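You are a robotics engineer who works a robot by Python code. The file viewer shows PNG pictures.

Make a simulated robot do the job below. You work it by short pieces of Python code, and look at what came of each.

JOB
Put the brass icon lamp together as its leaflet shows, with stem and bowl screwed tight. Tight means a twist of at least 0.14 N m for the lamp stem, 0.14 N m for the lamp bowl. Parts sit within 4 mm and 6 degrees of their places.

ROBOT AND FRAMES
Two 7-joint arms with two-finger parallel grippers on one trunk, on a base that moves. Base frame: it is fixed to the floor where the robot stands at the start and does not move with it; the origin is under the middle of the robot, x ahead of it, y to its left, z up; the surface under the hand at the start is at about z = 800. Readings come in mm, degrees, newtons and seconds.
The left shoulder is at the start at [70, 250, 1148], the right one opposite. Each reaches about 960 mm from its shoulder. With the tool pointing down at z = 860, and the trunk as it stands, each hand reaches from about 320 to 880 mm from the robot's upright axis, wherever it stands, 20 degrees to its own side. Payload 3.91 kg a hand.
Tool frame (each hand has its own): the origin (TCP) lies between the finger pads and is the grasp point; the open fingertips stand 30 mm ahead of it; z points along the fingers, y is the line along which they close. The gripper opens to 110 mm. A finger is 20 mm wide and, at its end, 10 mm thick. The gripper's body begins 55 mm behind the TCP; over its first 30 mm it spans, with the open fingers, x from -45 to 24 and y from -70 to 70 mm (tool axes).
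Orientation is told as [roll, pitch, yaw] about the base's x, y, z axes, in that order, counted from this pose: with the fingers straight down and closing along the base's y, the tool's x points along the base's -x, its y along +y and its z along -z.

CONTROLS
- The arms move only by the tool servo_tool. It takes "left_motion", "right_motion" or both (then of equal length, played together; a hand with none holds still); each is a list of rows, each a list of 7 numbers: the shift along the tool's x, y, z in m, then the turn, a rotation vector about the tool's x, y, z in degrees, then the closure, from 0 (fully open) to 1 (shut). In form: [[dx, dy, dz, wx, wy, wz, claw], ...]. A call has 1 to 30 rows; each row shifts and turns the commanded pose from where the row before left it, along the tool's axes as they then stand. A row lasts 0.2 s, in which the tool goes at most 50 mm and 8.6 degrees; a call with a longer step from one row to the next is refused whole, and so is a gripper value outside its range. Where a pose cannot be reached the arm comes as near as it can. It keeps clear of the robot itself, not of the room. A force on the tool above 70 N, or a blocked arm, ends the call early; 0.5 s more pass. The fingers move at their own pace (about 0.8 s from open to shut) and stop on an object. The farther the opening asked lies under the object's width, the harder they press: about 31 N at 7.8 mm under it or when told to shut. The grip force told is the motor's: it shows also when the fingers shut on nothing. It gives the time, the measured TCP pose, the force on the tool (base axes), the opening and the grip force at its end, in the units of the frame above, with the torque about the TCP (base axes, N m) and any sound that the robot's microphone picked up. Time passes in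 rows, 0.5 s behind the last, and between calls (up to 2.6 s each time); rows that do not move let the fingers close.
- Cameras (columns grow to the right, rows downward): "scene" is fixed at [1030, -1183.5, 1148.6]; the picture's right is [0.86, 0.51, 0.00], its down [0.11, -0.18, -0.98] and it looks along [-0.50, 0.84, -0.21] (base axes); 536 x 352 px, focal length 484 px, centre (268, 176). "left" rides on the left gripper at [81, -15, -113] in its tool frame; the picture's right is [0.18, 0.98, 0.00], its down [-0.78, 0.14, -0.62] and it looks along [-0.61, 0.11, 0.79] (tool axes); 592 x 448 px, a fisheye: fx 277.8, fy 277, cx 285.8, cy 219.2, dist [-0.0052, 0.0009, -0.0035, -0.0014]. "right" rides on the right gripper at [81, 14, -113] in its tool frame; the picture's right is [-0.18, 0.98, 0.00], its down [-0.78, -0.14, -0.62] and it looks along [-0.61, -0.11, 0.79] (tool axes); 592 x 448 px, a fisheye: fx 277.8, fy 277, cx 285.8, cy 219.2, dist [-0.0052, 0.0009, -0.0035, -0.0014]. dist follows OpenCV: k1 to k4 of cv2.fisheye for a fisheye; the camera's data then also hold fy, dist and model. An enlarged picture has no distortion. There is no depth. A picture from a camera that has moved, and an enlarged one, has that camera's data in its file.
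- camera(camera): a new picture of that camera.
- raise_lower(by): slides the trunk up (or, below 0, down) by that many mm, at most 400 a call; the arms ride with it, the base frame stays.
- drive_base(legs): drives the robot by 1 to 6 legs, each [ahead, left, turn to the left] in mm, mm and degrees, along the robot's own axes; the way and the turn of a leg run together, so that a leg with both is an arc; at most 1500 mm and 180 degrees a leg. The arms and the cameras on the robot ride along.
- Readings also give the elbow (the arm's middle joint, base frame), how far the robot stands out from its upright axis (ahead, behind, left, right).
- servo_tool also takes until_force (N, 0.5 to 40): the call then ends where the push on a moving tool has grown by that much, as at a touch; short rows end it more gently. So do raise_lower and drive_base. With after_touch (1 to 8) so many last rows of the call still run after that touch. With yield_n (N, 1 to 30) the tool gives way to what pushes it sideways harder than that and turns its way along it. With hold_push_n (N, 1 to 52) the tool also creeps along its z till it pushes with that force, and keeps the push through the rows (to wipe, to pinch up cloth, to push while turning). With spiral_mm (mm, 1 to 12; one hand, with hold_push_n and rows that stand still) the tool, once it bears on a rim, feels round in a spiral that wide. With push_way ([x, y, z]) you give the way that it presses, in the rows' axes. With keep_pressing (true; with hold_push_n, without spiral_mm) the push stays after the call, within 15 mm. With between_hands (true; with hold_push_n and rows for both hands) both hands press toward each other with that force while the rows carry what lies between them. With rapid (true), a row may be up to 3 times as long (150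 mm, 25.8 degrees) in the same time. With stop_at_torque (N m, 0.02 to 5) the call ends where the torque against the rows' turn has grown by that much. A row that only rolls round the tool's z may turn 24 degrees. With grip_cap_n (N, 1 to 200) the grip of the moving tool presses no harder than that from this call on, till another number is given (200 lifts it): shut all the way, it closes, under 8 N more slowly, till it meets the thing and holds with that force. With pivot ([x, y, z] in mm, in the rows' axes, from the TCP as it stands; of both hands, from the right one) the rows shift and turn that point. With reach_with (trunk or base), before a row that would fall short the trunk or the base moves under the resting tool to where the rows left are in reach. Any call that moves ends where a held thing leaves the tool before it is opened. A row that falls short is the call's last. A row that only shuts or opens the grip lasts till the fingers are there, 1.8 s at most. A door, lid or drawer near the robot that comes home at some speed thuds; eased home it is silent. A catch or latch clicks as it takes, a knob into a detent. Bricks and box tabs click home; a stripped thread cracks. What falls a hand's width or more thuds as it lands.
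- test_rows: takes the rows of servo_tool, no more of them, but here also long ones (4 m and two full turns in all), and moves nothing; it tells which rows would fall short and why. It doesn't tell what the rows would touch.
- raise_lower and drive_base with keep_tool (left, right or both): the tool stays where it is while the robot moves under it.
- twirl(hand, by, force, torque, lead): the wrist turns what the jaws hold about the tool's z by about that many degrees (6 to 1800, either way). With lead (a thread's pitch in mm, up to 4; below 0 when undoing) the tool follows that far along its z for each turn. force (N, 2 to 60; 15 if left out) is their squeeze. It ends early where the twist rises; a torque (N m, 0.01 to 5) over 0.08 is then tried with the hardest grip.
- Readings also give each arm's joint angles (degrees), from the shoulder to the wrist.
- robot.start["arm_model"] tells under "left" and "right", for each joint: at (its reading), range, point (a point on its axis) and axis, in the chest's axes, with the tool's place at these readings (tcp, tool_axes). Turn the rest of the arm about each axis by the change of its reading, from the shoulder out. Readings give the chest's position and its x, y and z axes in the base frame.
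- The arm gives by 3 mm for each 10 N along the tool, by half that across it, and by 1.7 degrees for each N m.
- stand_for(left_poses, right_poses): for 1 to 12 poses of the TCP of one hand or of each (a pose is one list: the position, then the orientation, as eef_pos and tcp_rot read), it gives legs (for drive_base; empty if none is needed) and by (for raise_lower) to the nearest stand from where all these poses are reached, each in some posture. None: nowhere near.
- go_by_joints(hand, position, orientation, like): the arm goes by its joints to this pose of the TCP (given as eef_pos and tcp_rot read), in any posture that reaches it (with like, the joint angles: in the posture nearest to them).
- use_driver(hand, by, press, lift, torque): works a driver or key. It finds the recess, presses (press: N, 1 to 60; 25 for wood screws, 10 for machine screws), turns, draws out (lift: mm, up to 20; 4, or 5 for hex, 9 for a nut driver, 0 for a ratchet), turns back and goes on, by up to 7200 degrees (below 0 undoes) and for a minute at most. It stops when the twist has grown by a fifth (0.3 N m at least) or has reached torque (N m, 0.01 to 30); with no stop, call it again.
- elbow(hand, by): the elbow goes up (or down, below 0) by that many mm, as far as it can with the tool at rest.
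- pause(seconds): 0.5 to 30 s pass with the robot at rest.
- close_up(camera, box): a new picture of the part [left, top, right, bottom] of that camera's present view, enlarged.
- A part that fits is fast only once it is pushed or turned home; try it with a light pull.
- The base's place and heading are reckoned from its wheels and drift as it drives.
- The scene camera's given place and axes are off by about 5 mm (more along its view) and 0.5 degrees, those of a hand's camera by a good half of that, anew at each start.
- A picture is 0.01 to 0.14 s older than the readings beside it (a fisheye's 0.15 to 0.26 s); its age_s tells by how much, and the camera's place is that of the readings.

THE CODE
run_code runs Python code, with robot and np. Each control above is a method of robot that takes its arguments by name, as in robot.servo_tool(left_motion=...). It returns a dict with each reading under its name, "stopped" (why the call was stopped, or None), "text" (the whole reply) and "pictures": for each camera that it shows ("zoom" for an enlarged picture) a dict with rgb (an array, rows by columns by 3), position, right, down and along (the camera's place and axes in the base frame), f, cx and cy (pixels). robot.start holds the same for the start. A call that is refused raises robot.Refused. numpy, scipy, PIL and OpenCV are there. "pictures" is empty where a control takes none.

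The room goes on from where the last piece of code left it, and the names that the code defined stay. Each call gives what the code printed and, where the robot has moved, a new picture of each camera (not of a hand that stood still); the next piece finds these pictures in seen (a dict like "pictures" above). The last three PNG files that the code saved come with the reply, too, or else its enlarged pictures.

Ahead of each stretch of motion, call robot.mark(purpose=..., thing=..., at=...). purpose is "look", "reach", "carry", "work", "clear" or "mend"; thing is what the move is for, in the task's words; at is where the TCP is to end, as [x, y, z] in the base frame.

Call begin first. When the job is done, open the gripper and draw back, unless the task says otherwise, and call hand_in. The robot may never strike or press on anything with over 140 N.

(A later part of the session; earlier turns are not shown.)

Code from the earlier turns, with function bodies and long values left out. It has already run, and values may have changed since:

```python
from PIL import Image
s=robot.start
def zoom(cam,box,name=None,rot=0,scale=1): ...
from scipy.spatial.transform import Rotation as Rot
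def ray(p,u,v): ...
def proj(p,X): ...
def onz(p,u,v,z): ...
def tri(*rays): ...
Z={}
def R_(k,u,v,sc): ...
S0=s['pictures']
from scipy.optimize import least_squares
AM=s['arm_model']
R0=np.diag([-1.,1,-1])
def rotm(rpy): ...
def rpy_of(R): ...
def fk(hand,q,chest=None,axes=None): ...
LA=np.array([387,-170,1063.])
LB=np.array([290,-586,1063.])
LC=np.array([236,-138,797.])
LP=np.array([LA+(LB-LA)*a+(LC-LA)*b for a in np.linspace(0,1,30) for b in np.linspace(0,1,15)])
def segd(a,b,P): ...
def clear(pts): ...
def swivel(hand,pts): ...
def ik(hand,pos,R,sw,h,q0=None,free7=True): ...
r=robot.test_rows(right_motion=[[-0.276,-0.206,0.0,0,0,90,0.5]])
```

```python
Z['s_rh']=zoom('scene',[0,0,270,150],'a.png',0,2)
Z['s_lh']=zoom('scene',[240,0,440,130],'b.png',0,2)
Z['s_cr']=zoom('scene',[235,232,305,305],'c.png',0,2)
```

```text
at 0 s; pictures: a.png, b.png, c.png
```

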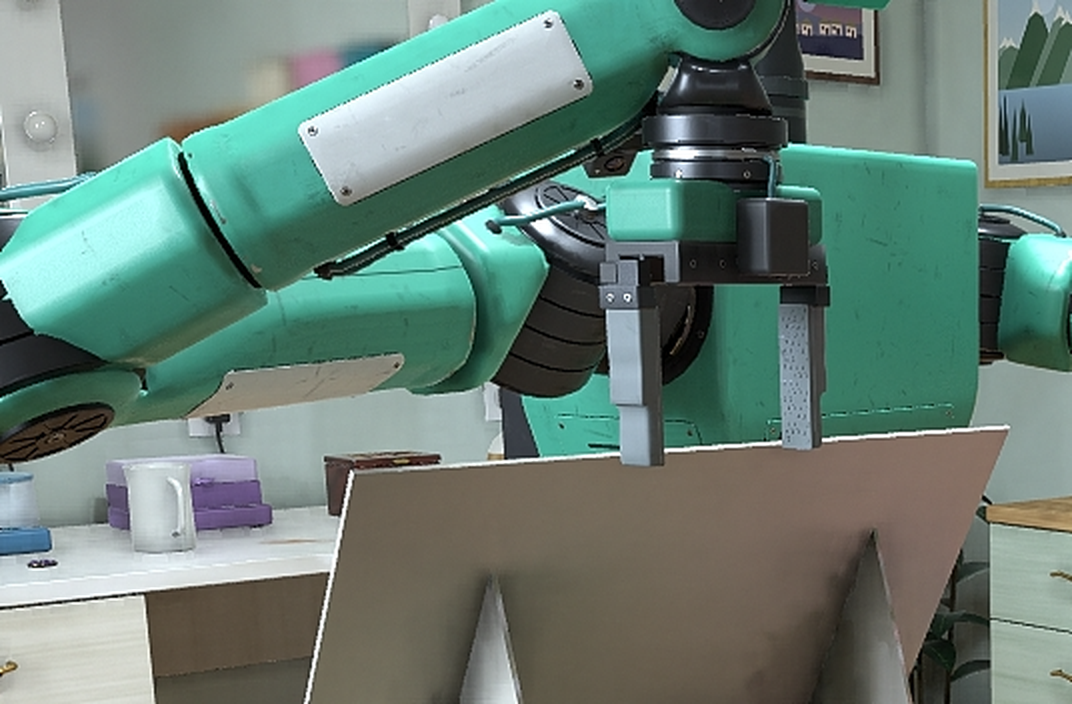

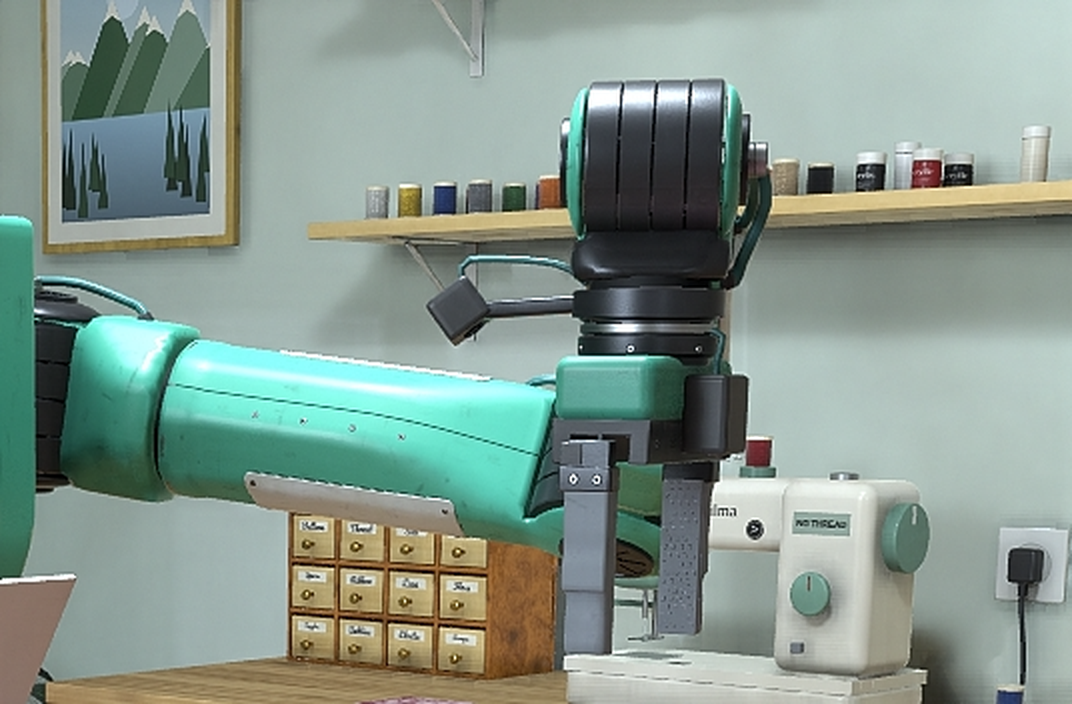

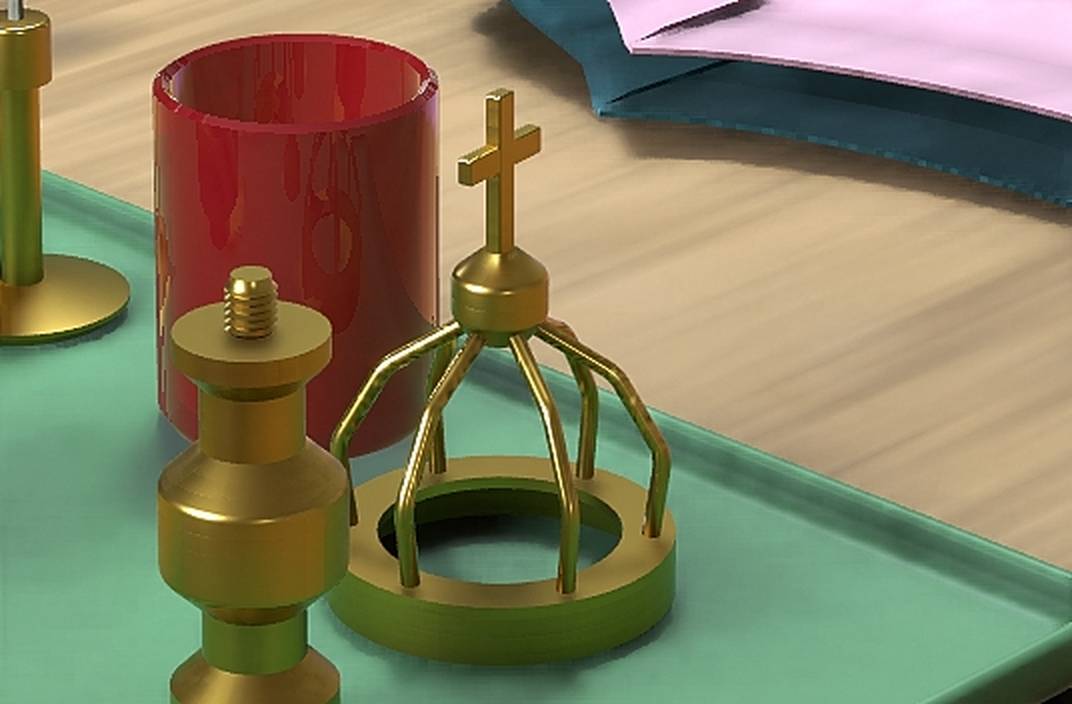

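```python
q1,pts,e=ik('right',np.array([660,-638,960]),rotm([0,0,-146]),120,150,[70,47,-99,33,-77,65,-50])
print(q1,e,pts[3])
q0=np.array(s['right_joint angles']);c=np.array(s['chest position'])+[0,0,150]
for t in np.linspace(0,1,9):
    pts,T=fk('right',q0+(q1-q0)*t,c);print(pts[-1].round(0),rpy_of(T).round(0),pts[3].round(0),round(clear(pts)))
def zr(k,u,v,w,xy,sc=2):
    # height and diameter of a circle centred at pixel (u,v), w px wide, on the upright axis through xy
    p=Z[k] if isinstance(k,str) else k
    o,d=ray(p,u/sc,v/sc);t=((np.array(xy)-o[:2])@d[:2])/(d[:2]@d[:2]);X=o+t*d
    dep=(X-o)@p['along']
    return X.round(1),round(w/sc/p['f']*dep*np.cos(np.arctan((u/sc-p['cx'])/p['f'])),1)
st=[659.5,-637.9]
for nm,a in {'stud top':(422,222,43),'plate top':(422.5,268,129),'knob top':(424,396,155),'knob bot':(425,461,153),'bottom':(427,618,136)}.items(): print('stem',nm,zr('s_2',*a,st))
bw=[548.4,-614.9]
for nm,a in {'rim':(363,381,352),'rim in':(363,381,324),'wall bot':(368,511,340),'bottom':(371,594,186)}.items(): print('bowl',nm,zr('s_1',*a,bw))
gl=[592.4,-524]
for nm,a in {'rim':(459,68,233),'rim in':(459,68,205),'bottom':(461,327,226)}.items(): print('glass',nm,zr('s_2',*a,gl))
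wk=[520.8,-511.6]
for nm,a in {'wick':(592,47,14),'head top':(593,85,67),'head bot':(594,142,67),'base':(599,358,210)}.items(): print('wick',nm,zr('s_1',*a,wk))
cr=[657,-567]
for nm,a in {'top':(499,91,20),'arms':(499,155,82),'ball top':(500,278,96),'ball bot':(500,313,96),'ring top':(502,530,348),'ring in':(502,530,245),'ring bot':(502,590,346)}.items(): print('crown',nm,zr('s_cr',*a,cr))
for nm,a in {'stud top':(531,235,41),'collar top':(531.5,291,147),'rim top':(532,420,590),'bottom':(532,458,588)}.items(): print('foot',nm,zr('s_foot',*a,[339.7,21]))
```

```text
[  90.17   52.98 -122.18   47.48  -67.     67.06  -44.24] 3.698208834542525e-13 [ 325.01 -558.72 1286.97]
[ 381. -430. 1246.] [-0. -0.  0.] [ 126. -646. 1275.] 269
[ 430. -428. 1210.] [  8.   7. -16.] [ 151. -640. 1261.] 240
[ 477. -428. 1167.] [ 10.  16. -33.] [ 177. -633. 1252.] 214
[ 520. -431. 1117.] [  6.  23. -51.] [ 204. -624. 1246.] 194
[ 557. -443. 1065.] [ -2.  26. -72.] [ 230. -613. 1246.] 181
[ 588. -467. 1015.] [-10.  22. -93.] [ 257. -601. 1250.] 178
[ 614. -507.  974.] [ -13.   14. -112.] [ 281. -588. 1258.] 184
[ 637. -565.  953.] [ -10.    6. -129.] [ 304. -574. 1270.] 198
[ 660. -638.  960.] [   0.    0. -146.] [ 325. -559. 1287.] 218
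stem stud top (array([ 660.7, -637.1,  879.2]), np.float64(8.0))
stem plate top (array([ 660.7, -637.1,  870.1]), np.float64(23.9))
stem knob top (array([ 660.7, -637.1,  844.6]), np.float64(29.0))
stem knob bot (array([ 660.7, -637.1,  831.4]), np.float64(28.7))
stem bottom (array([ 660.7, -637.1,  799.2]), np.float64(25.8))
bowl rim (array([ 549.5, -613.9,  838.9]), np.float64(60.1))
bowl rim in (array([ 549.5, -613.9,  838.9]), np.float64(55.3))
bowl wall bot (array([ 549.6, -613.9,  814.8]), np.float64(58.4))
bowl bottom (array([ 549.6, -613.9,  799.2]), np.float64(32.1))
glass rim (array([ 594. , -523. ,  861.3]), np.float64(51.3))
glass rim in (array([ 594. , -523. ,  861.3]), np.float64(45.1))
glass bottom (array([ 593.8, -523. ,  800.1]), np.float64(50.5))
wick wick (array([ 522.4, -510.4,  864.6]), np.float64(2.7))
wick head top (array([ 522.4, -510.4,  856.8]), np.float64(12.9))
wick head bot (array([ 522.4, -510.4,  845.2]), np.float64(13.0))
wick base (array([ 522.3, -510.4,  800.4]), np.float64(41.1))
crown top (array([ 661. , -564.6,  885.5]), np.float64(3.3))
crown arms (array([ 661. , -564.6,  874.4]), np.float64(13.4))
crown ball top (array([ 661.1, -564.6,  853. ]), np.float64(15.8))
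crown ball bot (array([ 661.1, -564.6,  846.9]), np.float64(15.8))
crown ring top (array([ 661.3, -564.4,  808.3]), np.float64(58.0))
crown ring in (array([ 661.3, -564.4,  808.3]), np.float64(40.8))
crown ring bot (array([ 661.3, -564.4,  797.5]), np.float64(57.8))
foot stud top (array([340.8,  21.6, 831.4]), np.float64(7.9))
foot collar top (array([340.9,  21.7, 820.3]), np.float64(28.3))
foot rim top (array([341.1,  21.8, 794.7]), np.float64(114.1))
foot bottom (array([341.1,  21.8, 787.1]), np.float64(113.9))
at 0 s; pictures: none, as the robot has not moved
```

```python
def show(r,h='right'):
    global last
    last=r
    print('t',r['time_s'],'stopped',r['stopped'])
    for k in ('eef_pos','tcp_rot','contact_force','wrist_torque','gripper_width','grip_force','joint angles','elbow'): print(' ',k,r.get(h+'_'+k),end=';')
    pts,T=fk('right',r['right_joint angles'],r['chest position'],r['chest axes'])
    print('\n  chest',r['chest position'],'swivel %.0f clear %.0f'%(swivel('right',pts),clear(pts)))
    ex=[k for k in r if k not in s]
    if ex: print('  ',{k:r[k] for k in ex})
robot.mark(purpose='reach',thing='lamp stem',at=[660,-638,945])
r=robot.raise_lower(by=150);show(r)
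q1,pts,e=ik('right',np.array([660,-638,945]),rotm([0,0,-146]),120,150,q1)
r=robot.go_by_joints(hand='right',position=[660,-638,945],orientation=[0,0,-146],like=[float(a) for a in q1]);show(r)
print(r['text'])
```

```text
t 2.5 stopped None
  eef_pos [383.8, -432.3, 1243.0];  tcp_rot [0.1, 0.1, 0.0];  contact_force [-0.3, 0.5, 0.0];  wrist_torque [-0.01, -0.01, -0.01];  gripper_width 110.1;  grip_force 0.1;  joint angles [49.3, 82.9, -21.6, 126.4, -76.4, 115.1, -136.4];  elbow [124.2, -646.4, 1273.7];
  chest [5.7, -2.5, 1296.2] swivel 71 clear 267
t 6.4 stopped None
  eef_pos [659.0, -637.7, 945.3];  tcp_rot [0.0, 0.2, -146.0];  contact_force [0.1, 0.0, -0.7];  wrist_torque [0.0, -0.01, 0.0];  gripper_width 110.1;  grip_force 0.1;  joint angles [87.5, 54.1, -118.0, 48.6, -70.2, 66.5, -43.1];  elbow [317.8, -565.4, 1277.2];
  chest [5.0, -2.3, 1299.3] swivel 117 clear 209
time_s: 6.4
left_eef_pos: [591.6, -1.0, 1209.7]
left_tcp_rot: [0.1, 0.0, 0.1]
left_contact_force: [0.6, -0.5, -1.1]
left_wrist_torque: [0.02, -0.01, 0.01]
left_gripper_width: 110.3
left_grip_force: 0.1
left_joint angles: [81.3, 11.7, -62.2, 87.9, 79.4, -115.3, 71.7]
left_elbow: [462.4, 314.6, 1248.5]
right_eef_pos: [659.0, -637.7, 945.3]
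right_tcp_rot: [0.0, 0.2, -146.0]
right_contact_force: [0.1, 0.0, -0.7]
right_wrist_torque: [0.0, -0.01, 0.0]
right_gripper_width: 110.1
right_grip_force: 0.1
right_joint angles: [87.5, 54.1, -118.0, 48.6, -70.2, 66.5, -43.1]
right_elbow: [317.8, -565.4, 1277.2]
trunk travel left (down, up): [-733.0, 207.0]
robot x, y, heading: [-1.9, -1.9, -0.1]
stands out: [760.0, 290.0, 391.0, 702.0]
chest position: [5.0, -2.3, 1299.3]
chest axes: [[1.0, 0.0, -0.0043], [0.0, 1.0, 0.0018], [0.0043, -0.0018, 1.0]]
at 6 s; pictures: scene, right, left
```

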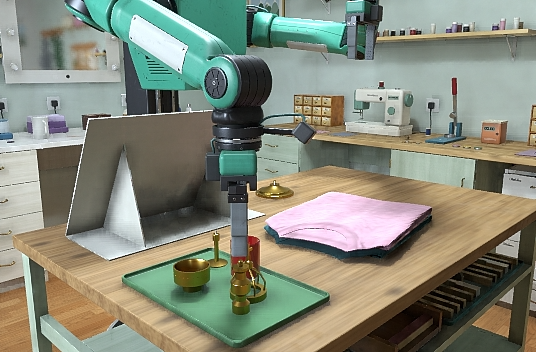

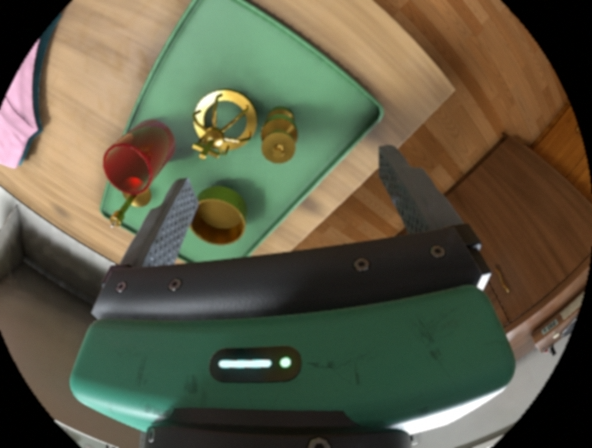

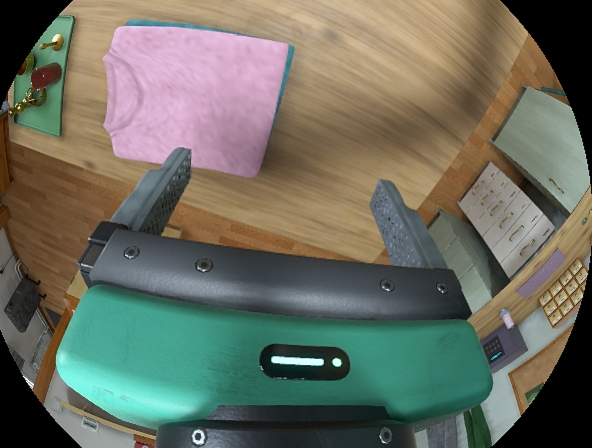

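```python
r1=last
Z['r1_a']=zoom('right',[180,70,310,200],'a.png',0,1.6)
Z['r1_b']=zoom('right',[95,105,255,265],'b.png',0,1.6)
Z['s1_a']=zoom('scene',[190,190,290,320],'c.png',0,2)
```

```text
at 6 s; pictures: a.png, b.png, c.png
```

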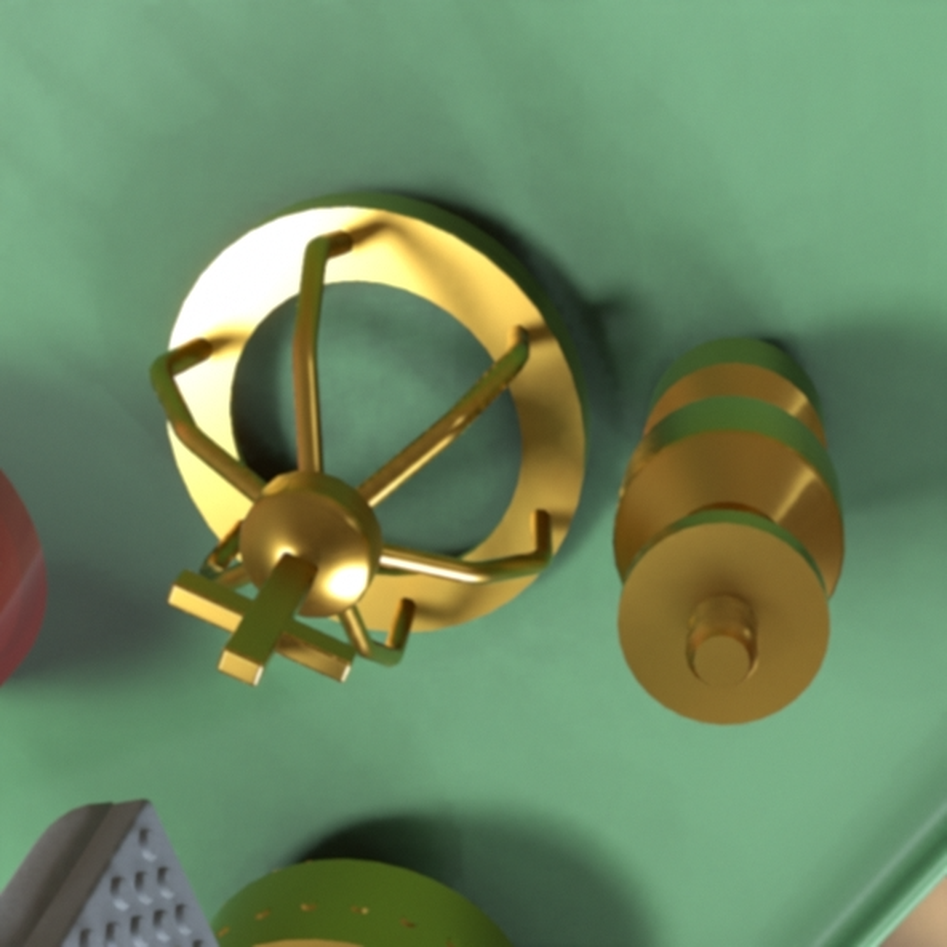

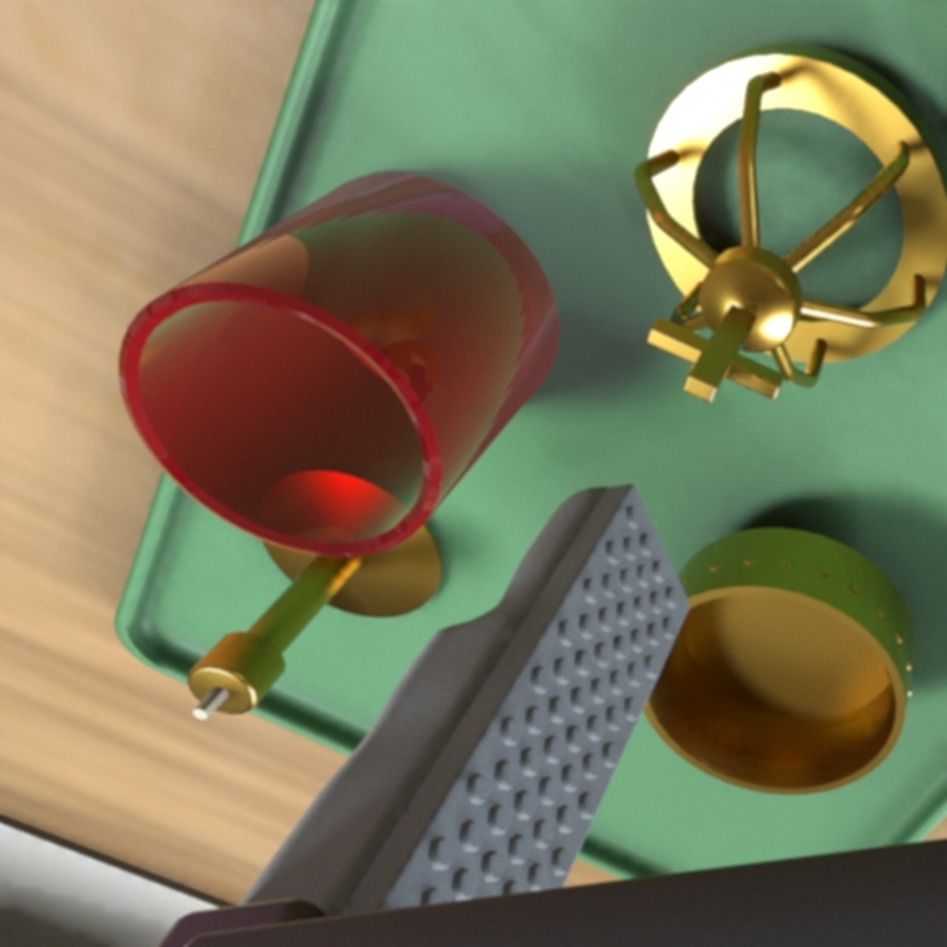

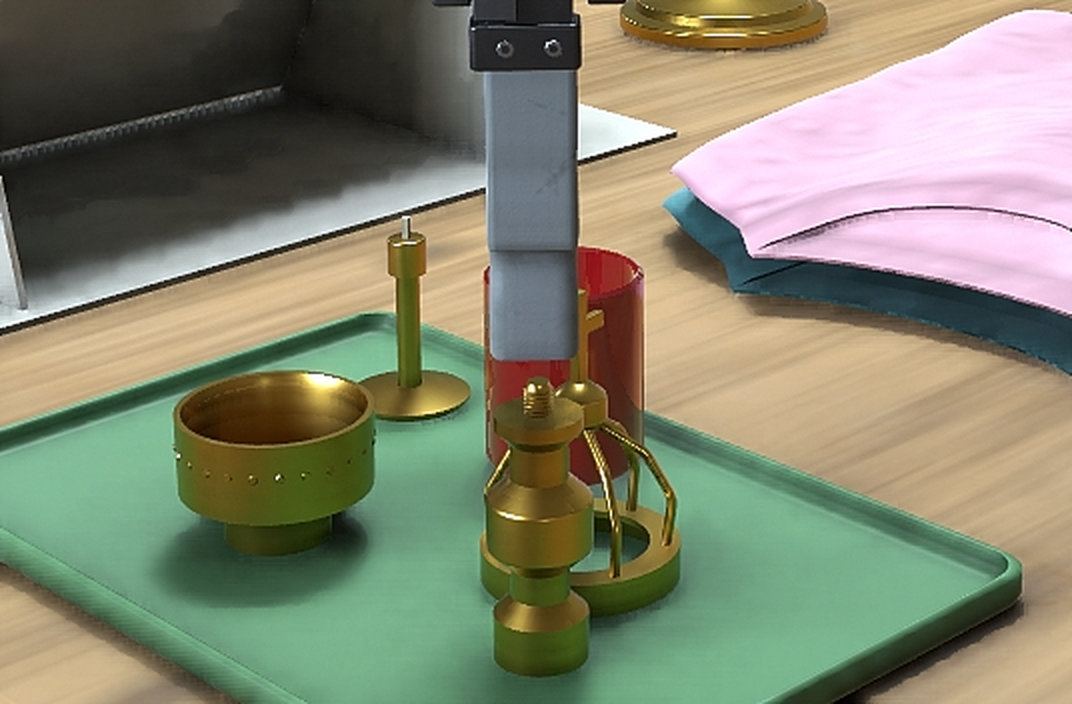

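```python
Z['r1_fl']=zoom('right',[130,170,230,270],'a.png',0,1.6)
Z['r1_fr']=zoom('right',[365,135,465,235],'b.png',0,1.6)
Z['s1_b']=zoom('scene',[205,225,275,285],'c.png',0,2)
def pose(r,h='right'): return np.array(r[h+'_eef_pos'],float),rotm(r[h+'_tcp_rot'])
P,T=pose(r1)
for k,sy,sc in (('r1_fl',-1,1.6),('r1_fr',1,1.6),('s1_b',1,2),('s1_b',-1,2)):
    print(k,[(proj(Z[k],P+T@np.array([x,sy*55,30]))*sc).round(0) for x in (10,-10)])
```

```text
r1_fl [array([[633., 173.]]), array([[730., 386.]])]
r1_fr [array([[ 94., 290.]]), array([[ 87., 509.]])]
s1_b [array([[613., 298.]]), array([[435., 303.]])]
s1_b [array([[599.,  -5.]]), array([[447.,  -2.]])]
at 6 s; pictures: a.png, b.png, c.png
```

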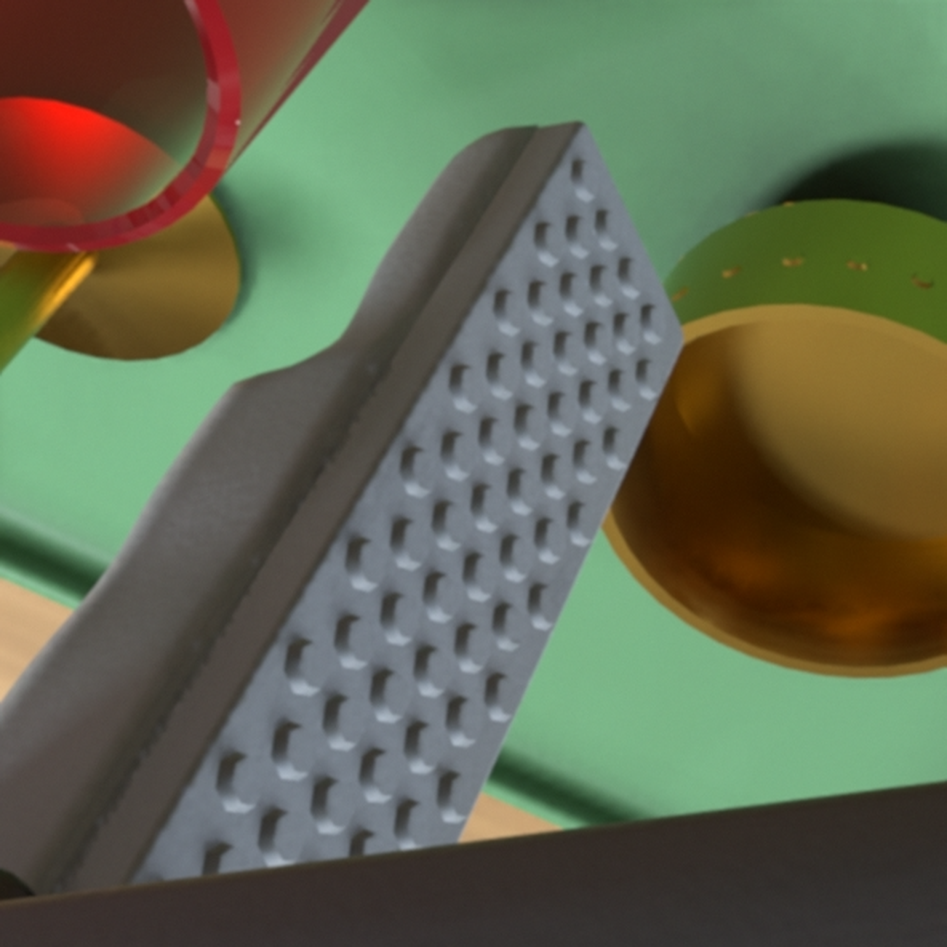

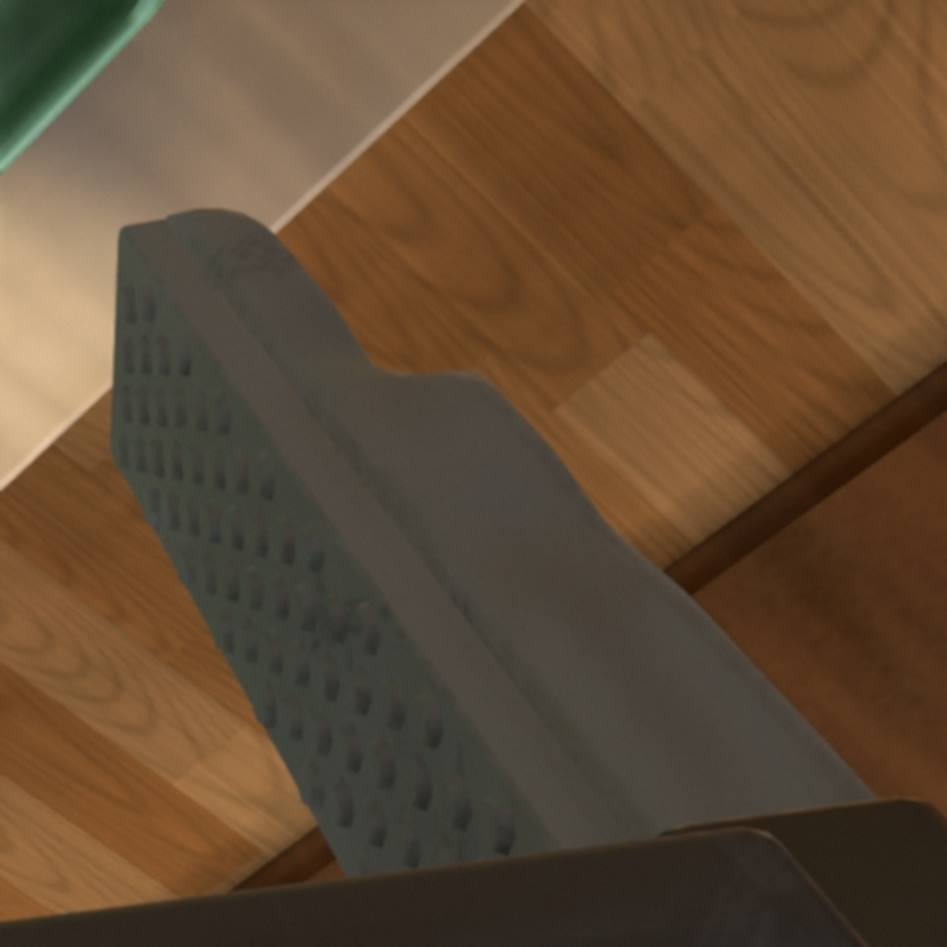

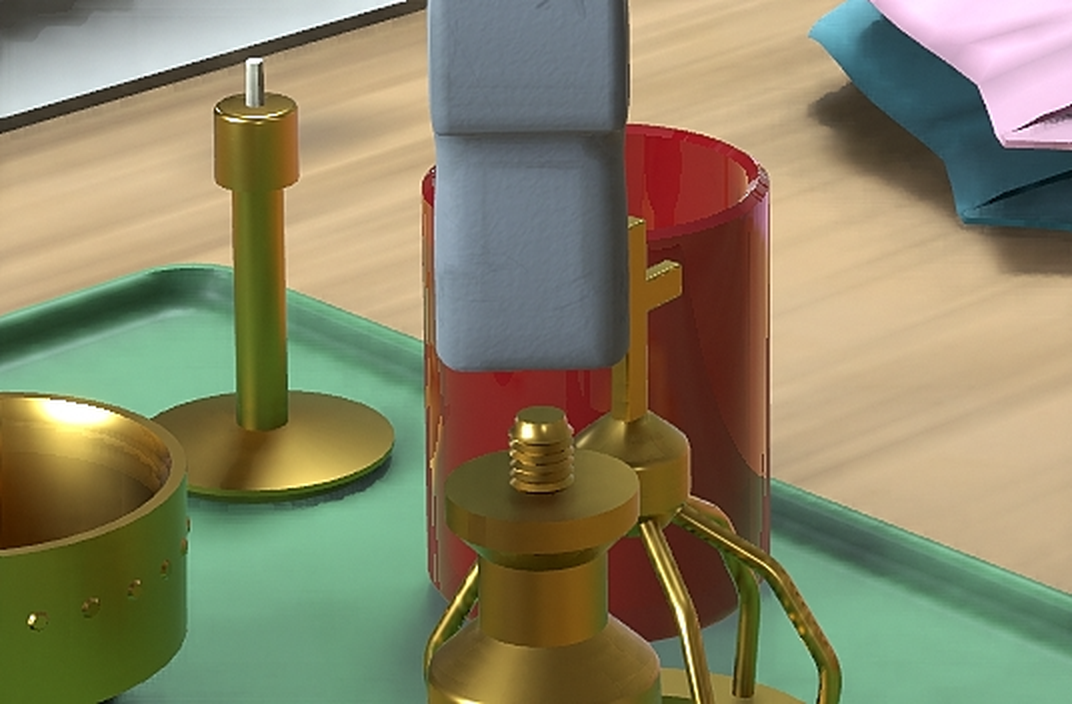

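```python
CAL={'s':np.zeros(6),'r':np.zeros(6),'l':np.zeros(6)}
def cal(k,C=None):
    C=CAL if C is None else C
    p=dict(Z[k]);c=C[k[0]]
    A=np.array([p['right'],p['down'],p['along']]).T
    p['position']=np.array(p['position'])+A@c[:3]
    A=A@Rot.from_rotvec(np.radians(c[3:])).as_matrix()
    p['right'],p['down'],p['along']=A.T
    return p
OBS=[];KN=[];PT={}
def ob(nm,k,u,v,sig=2):
    sc=2 if k[0]=='s' else 1.6
    OBS.append((nm,k,u/sc,v/sc,sig/sc))
def kn(r,h,loc,k,u,v,sig=3):
    sc=2 if k[0]=='s' else 1.6
    P,T=pose(r,h);KN.append((P+T@np.array(loc,float),k,u/sc,v/sc,sig/sc))
kn(r1,'right',(10,-55,30),'r1_fl',584,122);kn(r1,'right',(-10,-55,30),'r1_fl',685,335)
kn(r1,'right',(10,55,30),'r1_fr',119,228);kn(r1,'right',(-10,55,30),'r1_fr',111,450)
kn(r1,'right',(0,64,29.5),'s1_b',533,370,4)
kn(s,'right',(-10,55,30),'s_rh',812,449,2);kn(s,'right',(10,55,30),'s_rh',783,448,2)
kn(s,'left',(10,55,30),'s_lh',660,633,2);kn(s,'left',(-10,55,30),'s_lh',693,635,2)
ob('stud','r1_a',720,661);ob('stud','s1_b',541,415);ob('stud','s_cr',250,273)
ob('plate','r1_a',724,622);ob('plate','s1_b',543,484)
ob('cross','r1_a',242,667);ob('cross','s_cr',499,92)
ob('ring','r1_a',378,417,4);ob('ring','s_cr',502,531,4);ob('ring','r_tray',612,722,5);ob('ring','l_tray',146,752,5)
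ob('wick','r1_b',201,714);ob('wick','s1_b',254,60);ob('wick','r_tray',656,348)
ob('glass','r1_b',286,419,6);ob('glass','s_1',865,146,3);ob('glass','r_tray',691,631,3)
ob('bowl','r1_b',773,687,6);ob('bowl','s_1',363,380,3)
ob('fstud','s_foot',531,235);ob('fstud','r_foot',594,762,3)
def bundle():
    names=sorted({o[0] for o in OBS})
    for n in names:
        if n not in PT: PT[n]=tri(*[ray(cal(k),u,v) for nm,k,u,v,_ in OBS if nm==n])[0]
    def un(x): return {'s':x[:6],'r':x[6:12],'l':x[12:18]},{n:x[18+3*i:21+3*i] for i,n in enumerate(names)}
    def f(x):
        C,Q=un(x);res=[C['s']/[5,5,8,.5,.5,.5],C['r']/[3,3,3,.3,.3,.3],C['l']/[3,3,3,.3,.3,.3]]
        cc={}
        for X,k,u,v,sg in KN+[(Q[o[0]],)+o[1:] for o in OBS]:
            if k not in cc: cc[k]=cal(k,C)
            if k[0]!='s': sg=np.hypot(sg,Z[k]['f']*0.001)
            res.append((proj(cc[k],X)[0]-[u,v])/sg)
        return np.concatenate(res)
    x0=np.concatenate([CAL['s'],CAL['r'],CAL['l']]+[PT[n] for n in names])
    R=least_squares(f,x0,loss='soft_l1',f_scale=2)
    C,Q=un(R.x);CAL.update(C);PT.update(Q)
    sd=np.sqrt(np.diag(np.linalg.inv(R.jac.T@R.jac)));Cs,Qs=un(sd)
    for k in C: print(k,C[k],'+-',Cs[k])
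    for k in Q: print(k,Q[k],'+-',Qs[k])
    print('res',f(R.x)[18:].round(1))
bundle()
```

```text
s [ 1.6  -1.62  6.65  0.21 -0.37 -0.15] +- [1.43 1.93 2.98 0.12 0.09 0.14]
r [ 1.38  2.54  7.54 -0.16 -0.2   0.08] +- [0.41 0.57 0.4  0.18 0.11 0.12]
l [-2.12  0.11 -4.85  0.12 -0.85 -0.08] +- [3.2  2.64 3.96 0.29 0.36 0.26]
bowl [ 546.76 -613.22  843.83] +- [1.32 1.27 1.11]
cross [ 642.84 -588.71  895.38] +- [1.05 0.38 0.66]
fstud [346.78  -4.16 844.22] +- [1.32 2.44 1.5 ]
glass [ 590.26 -523.06  866.43] +- [0.74 0.72 0.78]
plate [ 656.91 -634.74  874.17] +- [0.36 0.31 0.53]
ring [ 650.26 -585.19  820.2 ] +- [2.16 1.24 1.05]
stud [ 656.47 -634.69  883.2 ] +- [0.34 0.3  0.48]
wick [ 519.74 -511.32  869.88] +- [0.58 0.44 0.63]
res [  0.2  -1.    1.3   2.6  -0.4  -1.2  -0.6   2.4   1.9   0.2  -0.2   0.3
  -0.6  -0.   -0.9  -0.1   2.1  -0.1   0.    0.1  -0.1  -0.1   0.3   0.2
   0.    0.8   0.6   0.3  -0.   -3.8 -78.7  -1.1  -1.8 -13.3 -26.8   0.4
 -16.7   0.9  -0.8   0.    0.8   0.7   1.   -0.3   0.   -0.8   0.3   1.7
   0.3   0.4   0.6   0.4  -0.1   1.6   0.4   0.3  -0.2   0.1   0.4   0.5]
at 6 s; pictures: none, as the robot has not moved
```

```python
OBS[:]=[o for o in OBS if o[0] not in('cross','ring')]
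PT.pop('cross');PT.pop('ring')
ob('ring_old','s_cr',502,531,4);ob('ring_old','r_tray',612,722,5);ob('ring_old','l_tray',146,752,5)
ob('cross','r1_a',242,667);ob('cross','s1_b',630,218,4)
bundle()
Z['s1_c']=zoom('scene',[205,250,285,318],'a.png',0,2)
Image.fromarray(np.hstack([s['pictures']['scene']['rgb'][200:352,110:340],robot.camera(camera='scene')['pictures']['scene']['rgb'][200:352,110:340]])).resize((1380,456),Image.LANCZOS).save('b.png')
```

```text
s [ 1.7  -2.87  5.2   0.13 -0.36 -0.25] +- [1.37 1.91 2.92 0.12 0.09 0.13]
r [ 0.99  2.66  7.6  -0.13 -0.07  0.06] +- [0.4  0.55 0.39 0.17 0.1  0.12]
l [ 0.33  0.92  1.15 -0.09  0.13 -0.08] +- [2.87 2.63 2.6  0.29 0.23 0.26]
bowl [ 547.19 -613.37  843.66] +- [1.31 1.27 1.1 ]
cross [ 639.4  -588.45  891.09] +- [0.52 0.34 0.74]
fstud [346.08  -2.   843.1 ] +- [1.3  2.39 1.47]
glass [ 590.45 -522.73  866.14] +- [0.72 0.7  0.77]
plate [ 657.13 -634.68  874.2 ] +- [0.34 0.3  0.53]
ring_old [ 658.54 -564.66  813.99] +- [0.99 1.28 1.07]
stud [ 656.72 -634.6   883.23] +- [0.33 0.29 0.49]
wick [ 519.93 -511.3   869.61] +- [0.56 0.42 0.62]
res [ 0.1 -1.3  1.1  2.4 -0.3 -1.2 -0.6  2.3  1.1  0.3 -0.1  0.1 -0.6 -0.2
 -1.3 -0.   1.7  0.  -0.  -0.8 -0.6 -0.4 -0.1  0.1 -0.  -0.1 -0.  -0.
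  0.1 -0.   0.6 -0.2 -0.8 -0.7 -0.2  1.2  0.2  0.5  0.2  0.4 -0.   1.4
  0.3  0.3 -0.1  0.1  0.3  0.4 -0.3  0.   0.3  0.2  0.1  0.3 -0.  -0.3
 -0.5 -0.3]
at 6 s; pictures: a.png, b.png
```

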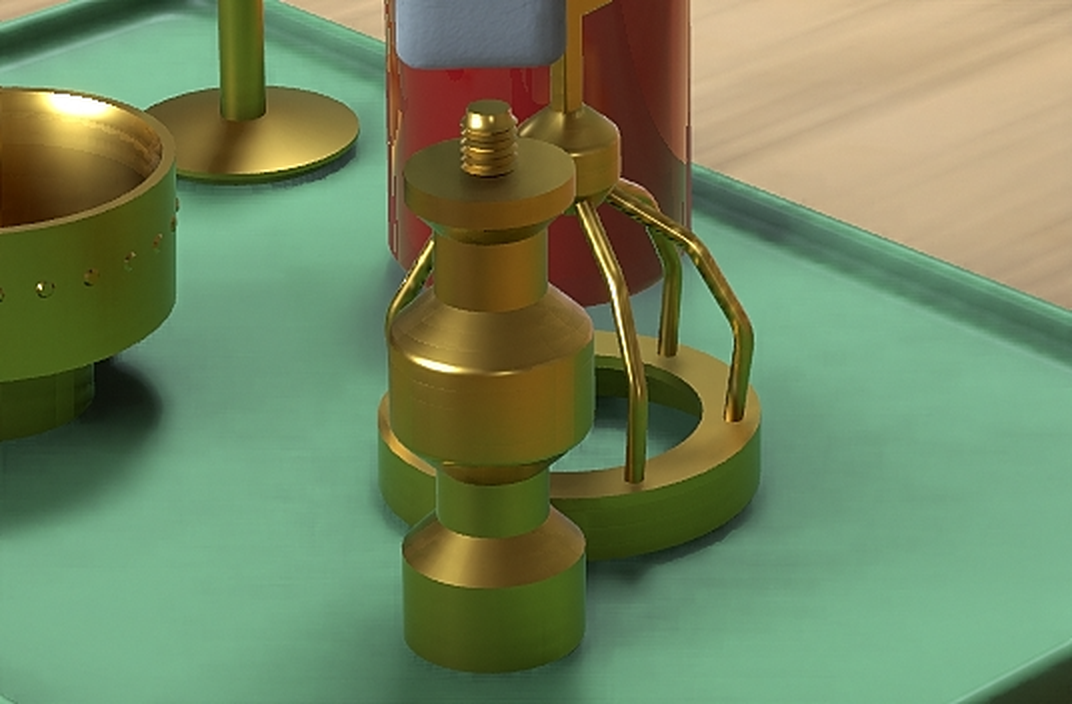

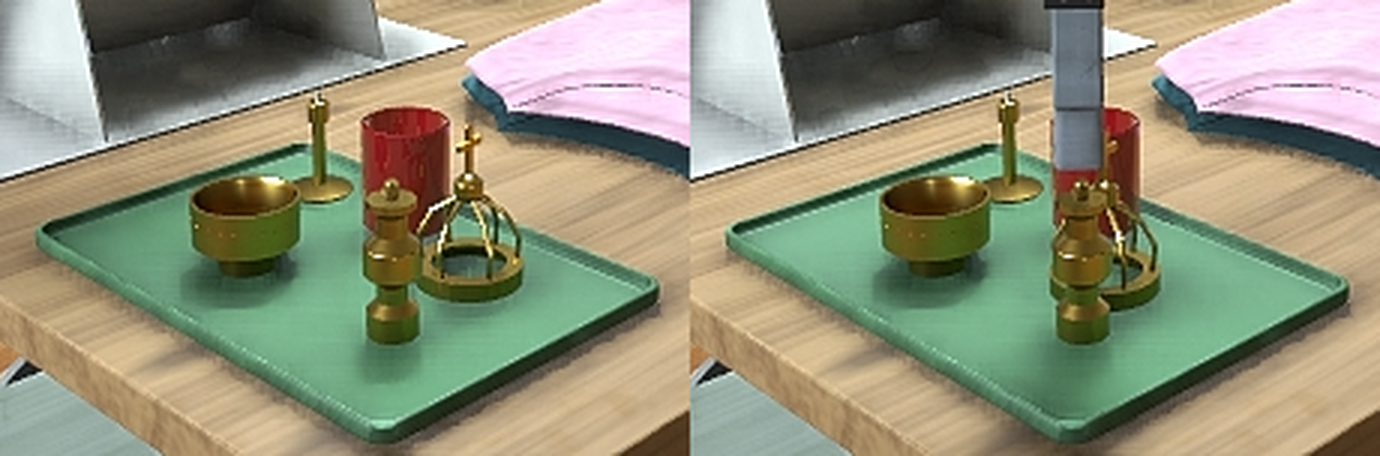

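```python
from scipy.interpolate import PchipInterpolator
def claw(w): return float(np.clip(1-w/110,0,1))
def rows_from(P,T,seq):
    rows=[]
    for Q,U,c in seq:
        d=T.T@(np.array(Q)-P)/1000; w=np.degrees(Rot.from_matrix(T.T@U).as_rotvec())
        rows.append([float(a) for a in (*d,*w,c)]);P,T=np.array(Q,float),U
    return rows
CL={'right':0.,'left':0.}
def path(h,wps,n,ts=None,ease=True,yaw0=None):
    # wps: [x,y,z,roll,pitch,yaw,closure]; a smooth curve through them from the present pose
    P,T=pose(last,h);a=list(last[h+'_tcp_rot'])
    if yaw0 is not None: a[2]+=360*round((yaw0-a[2])/360)
    W=np.array([[*P,*a,CL[h]]]+[list(w) for w in wps],float)
    if ts is None:
        d=np.hypot(np.linalg.norm(np.diff(W[:,:3],axis=0),axis=1),5*np.linalg.norm(np.diff(W[:,3:6],axis=0),axis=1))+1e-3
        ts=np.cumsum(d)/d.sum()
    f=PchipInterpolator(np.r_[0,ts],W)
    v=np.ones(n)
    if ease and n>=5: v[0]=v[-1]=.35;v[1]=v[-2]=.75
    u=np.cumsum(v)/v.sum()
    return rows_from(P,T,[(w[:3],rotm(w[3:6]),float(np.clip(w[6],0,1))) for w in f(np.clip(u,0,1))])
def run(right=None,left=None,**kw):
    a={}
    if right is not None: a['right_motion']=right
    if left is not None: a['left_motion']=left
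    r=robot.servo_tool(**a,**kw)
    if right is not None: CL['right']=right[-1][6]
    if left is not None: CL['left']=left[-1][6]
    show(r,'right' if right is not None else 'left');return r
def sw_now():
    pts,T=fk('right',last['right_joint angles'],last['chest position'],last['chest axes']);return swivel('right',pts)
last=r1
robot.mark(purpose='reach',thing='lamp stem',at=[657,-634.6,858])
r=run(path('right',[[657.5,-635.5,938,0,0,-95,claw(56)],[656.9,-634.6,915,0,0,-75,claw(50)]],11))
if sw_now()>100 and not r['stopped']:
    r=run(path('right',[[656.9,-634.6,858,0,0,-75,claw(50)]],6))
r2=last
Z['r2_a']=zoom('right',[215,150,355,290],'a.png',0,1.6)
Z['s2_a']=zoom('scene',[200,250,280,318],'b.png',0,2)
```

```text
t 9.1 stopped None
  eef_pos [658.7, -634.5, 915.0];  tcp_rot [-0.3, 0.0, -74.7];  contact_force [-1.0, -1.2, 0.8];  wrist_torque [-0.03, 0.0, 0.08];  gripper_width 50.1;  grip_force 0.0;  joint angles [81.4, 53.3, -111.3, 46.7, -73.8, 66.1, -114.2];  elbow [318.7, -556.4, 1254.5];
  chest [5.1, -2.3, 1299.3] swivel 115 clear 186
   {"right joints allow a turn about the tool's z of": [290.0, -50.0]}
t 10.5 stopped None
  eef_pos [657.1, -635.6, 856.8];  tcp_rot [0.3, -0.1, -75.4];  contact_force [-0.9, 0.4, 0.8];  wrist_torque [-0.03, -0.02, 0.0];  gripper_width 50.1;  grip_force 0.0;  joint angles [75.2, 49.1, -111.8, 39.3, -69.4, 61.4, -117.7];  elbow [336.6, -540.2, 1220.3];
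  chest [5.5, -1.5, 1297.1] swivel 119 clear 155
   {"right joints allow a turn about the tool's z of": [290.0, -50.0]}
at 11 s; pictures: scene, right, a.png, b.png
```

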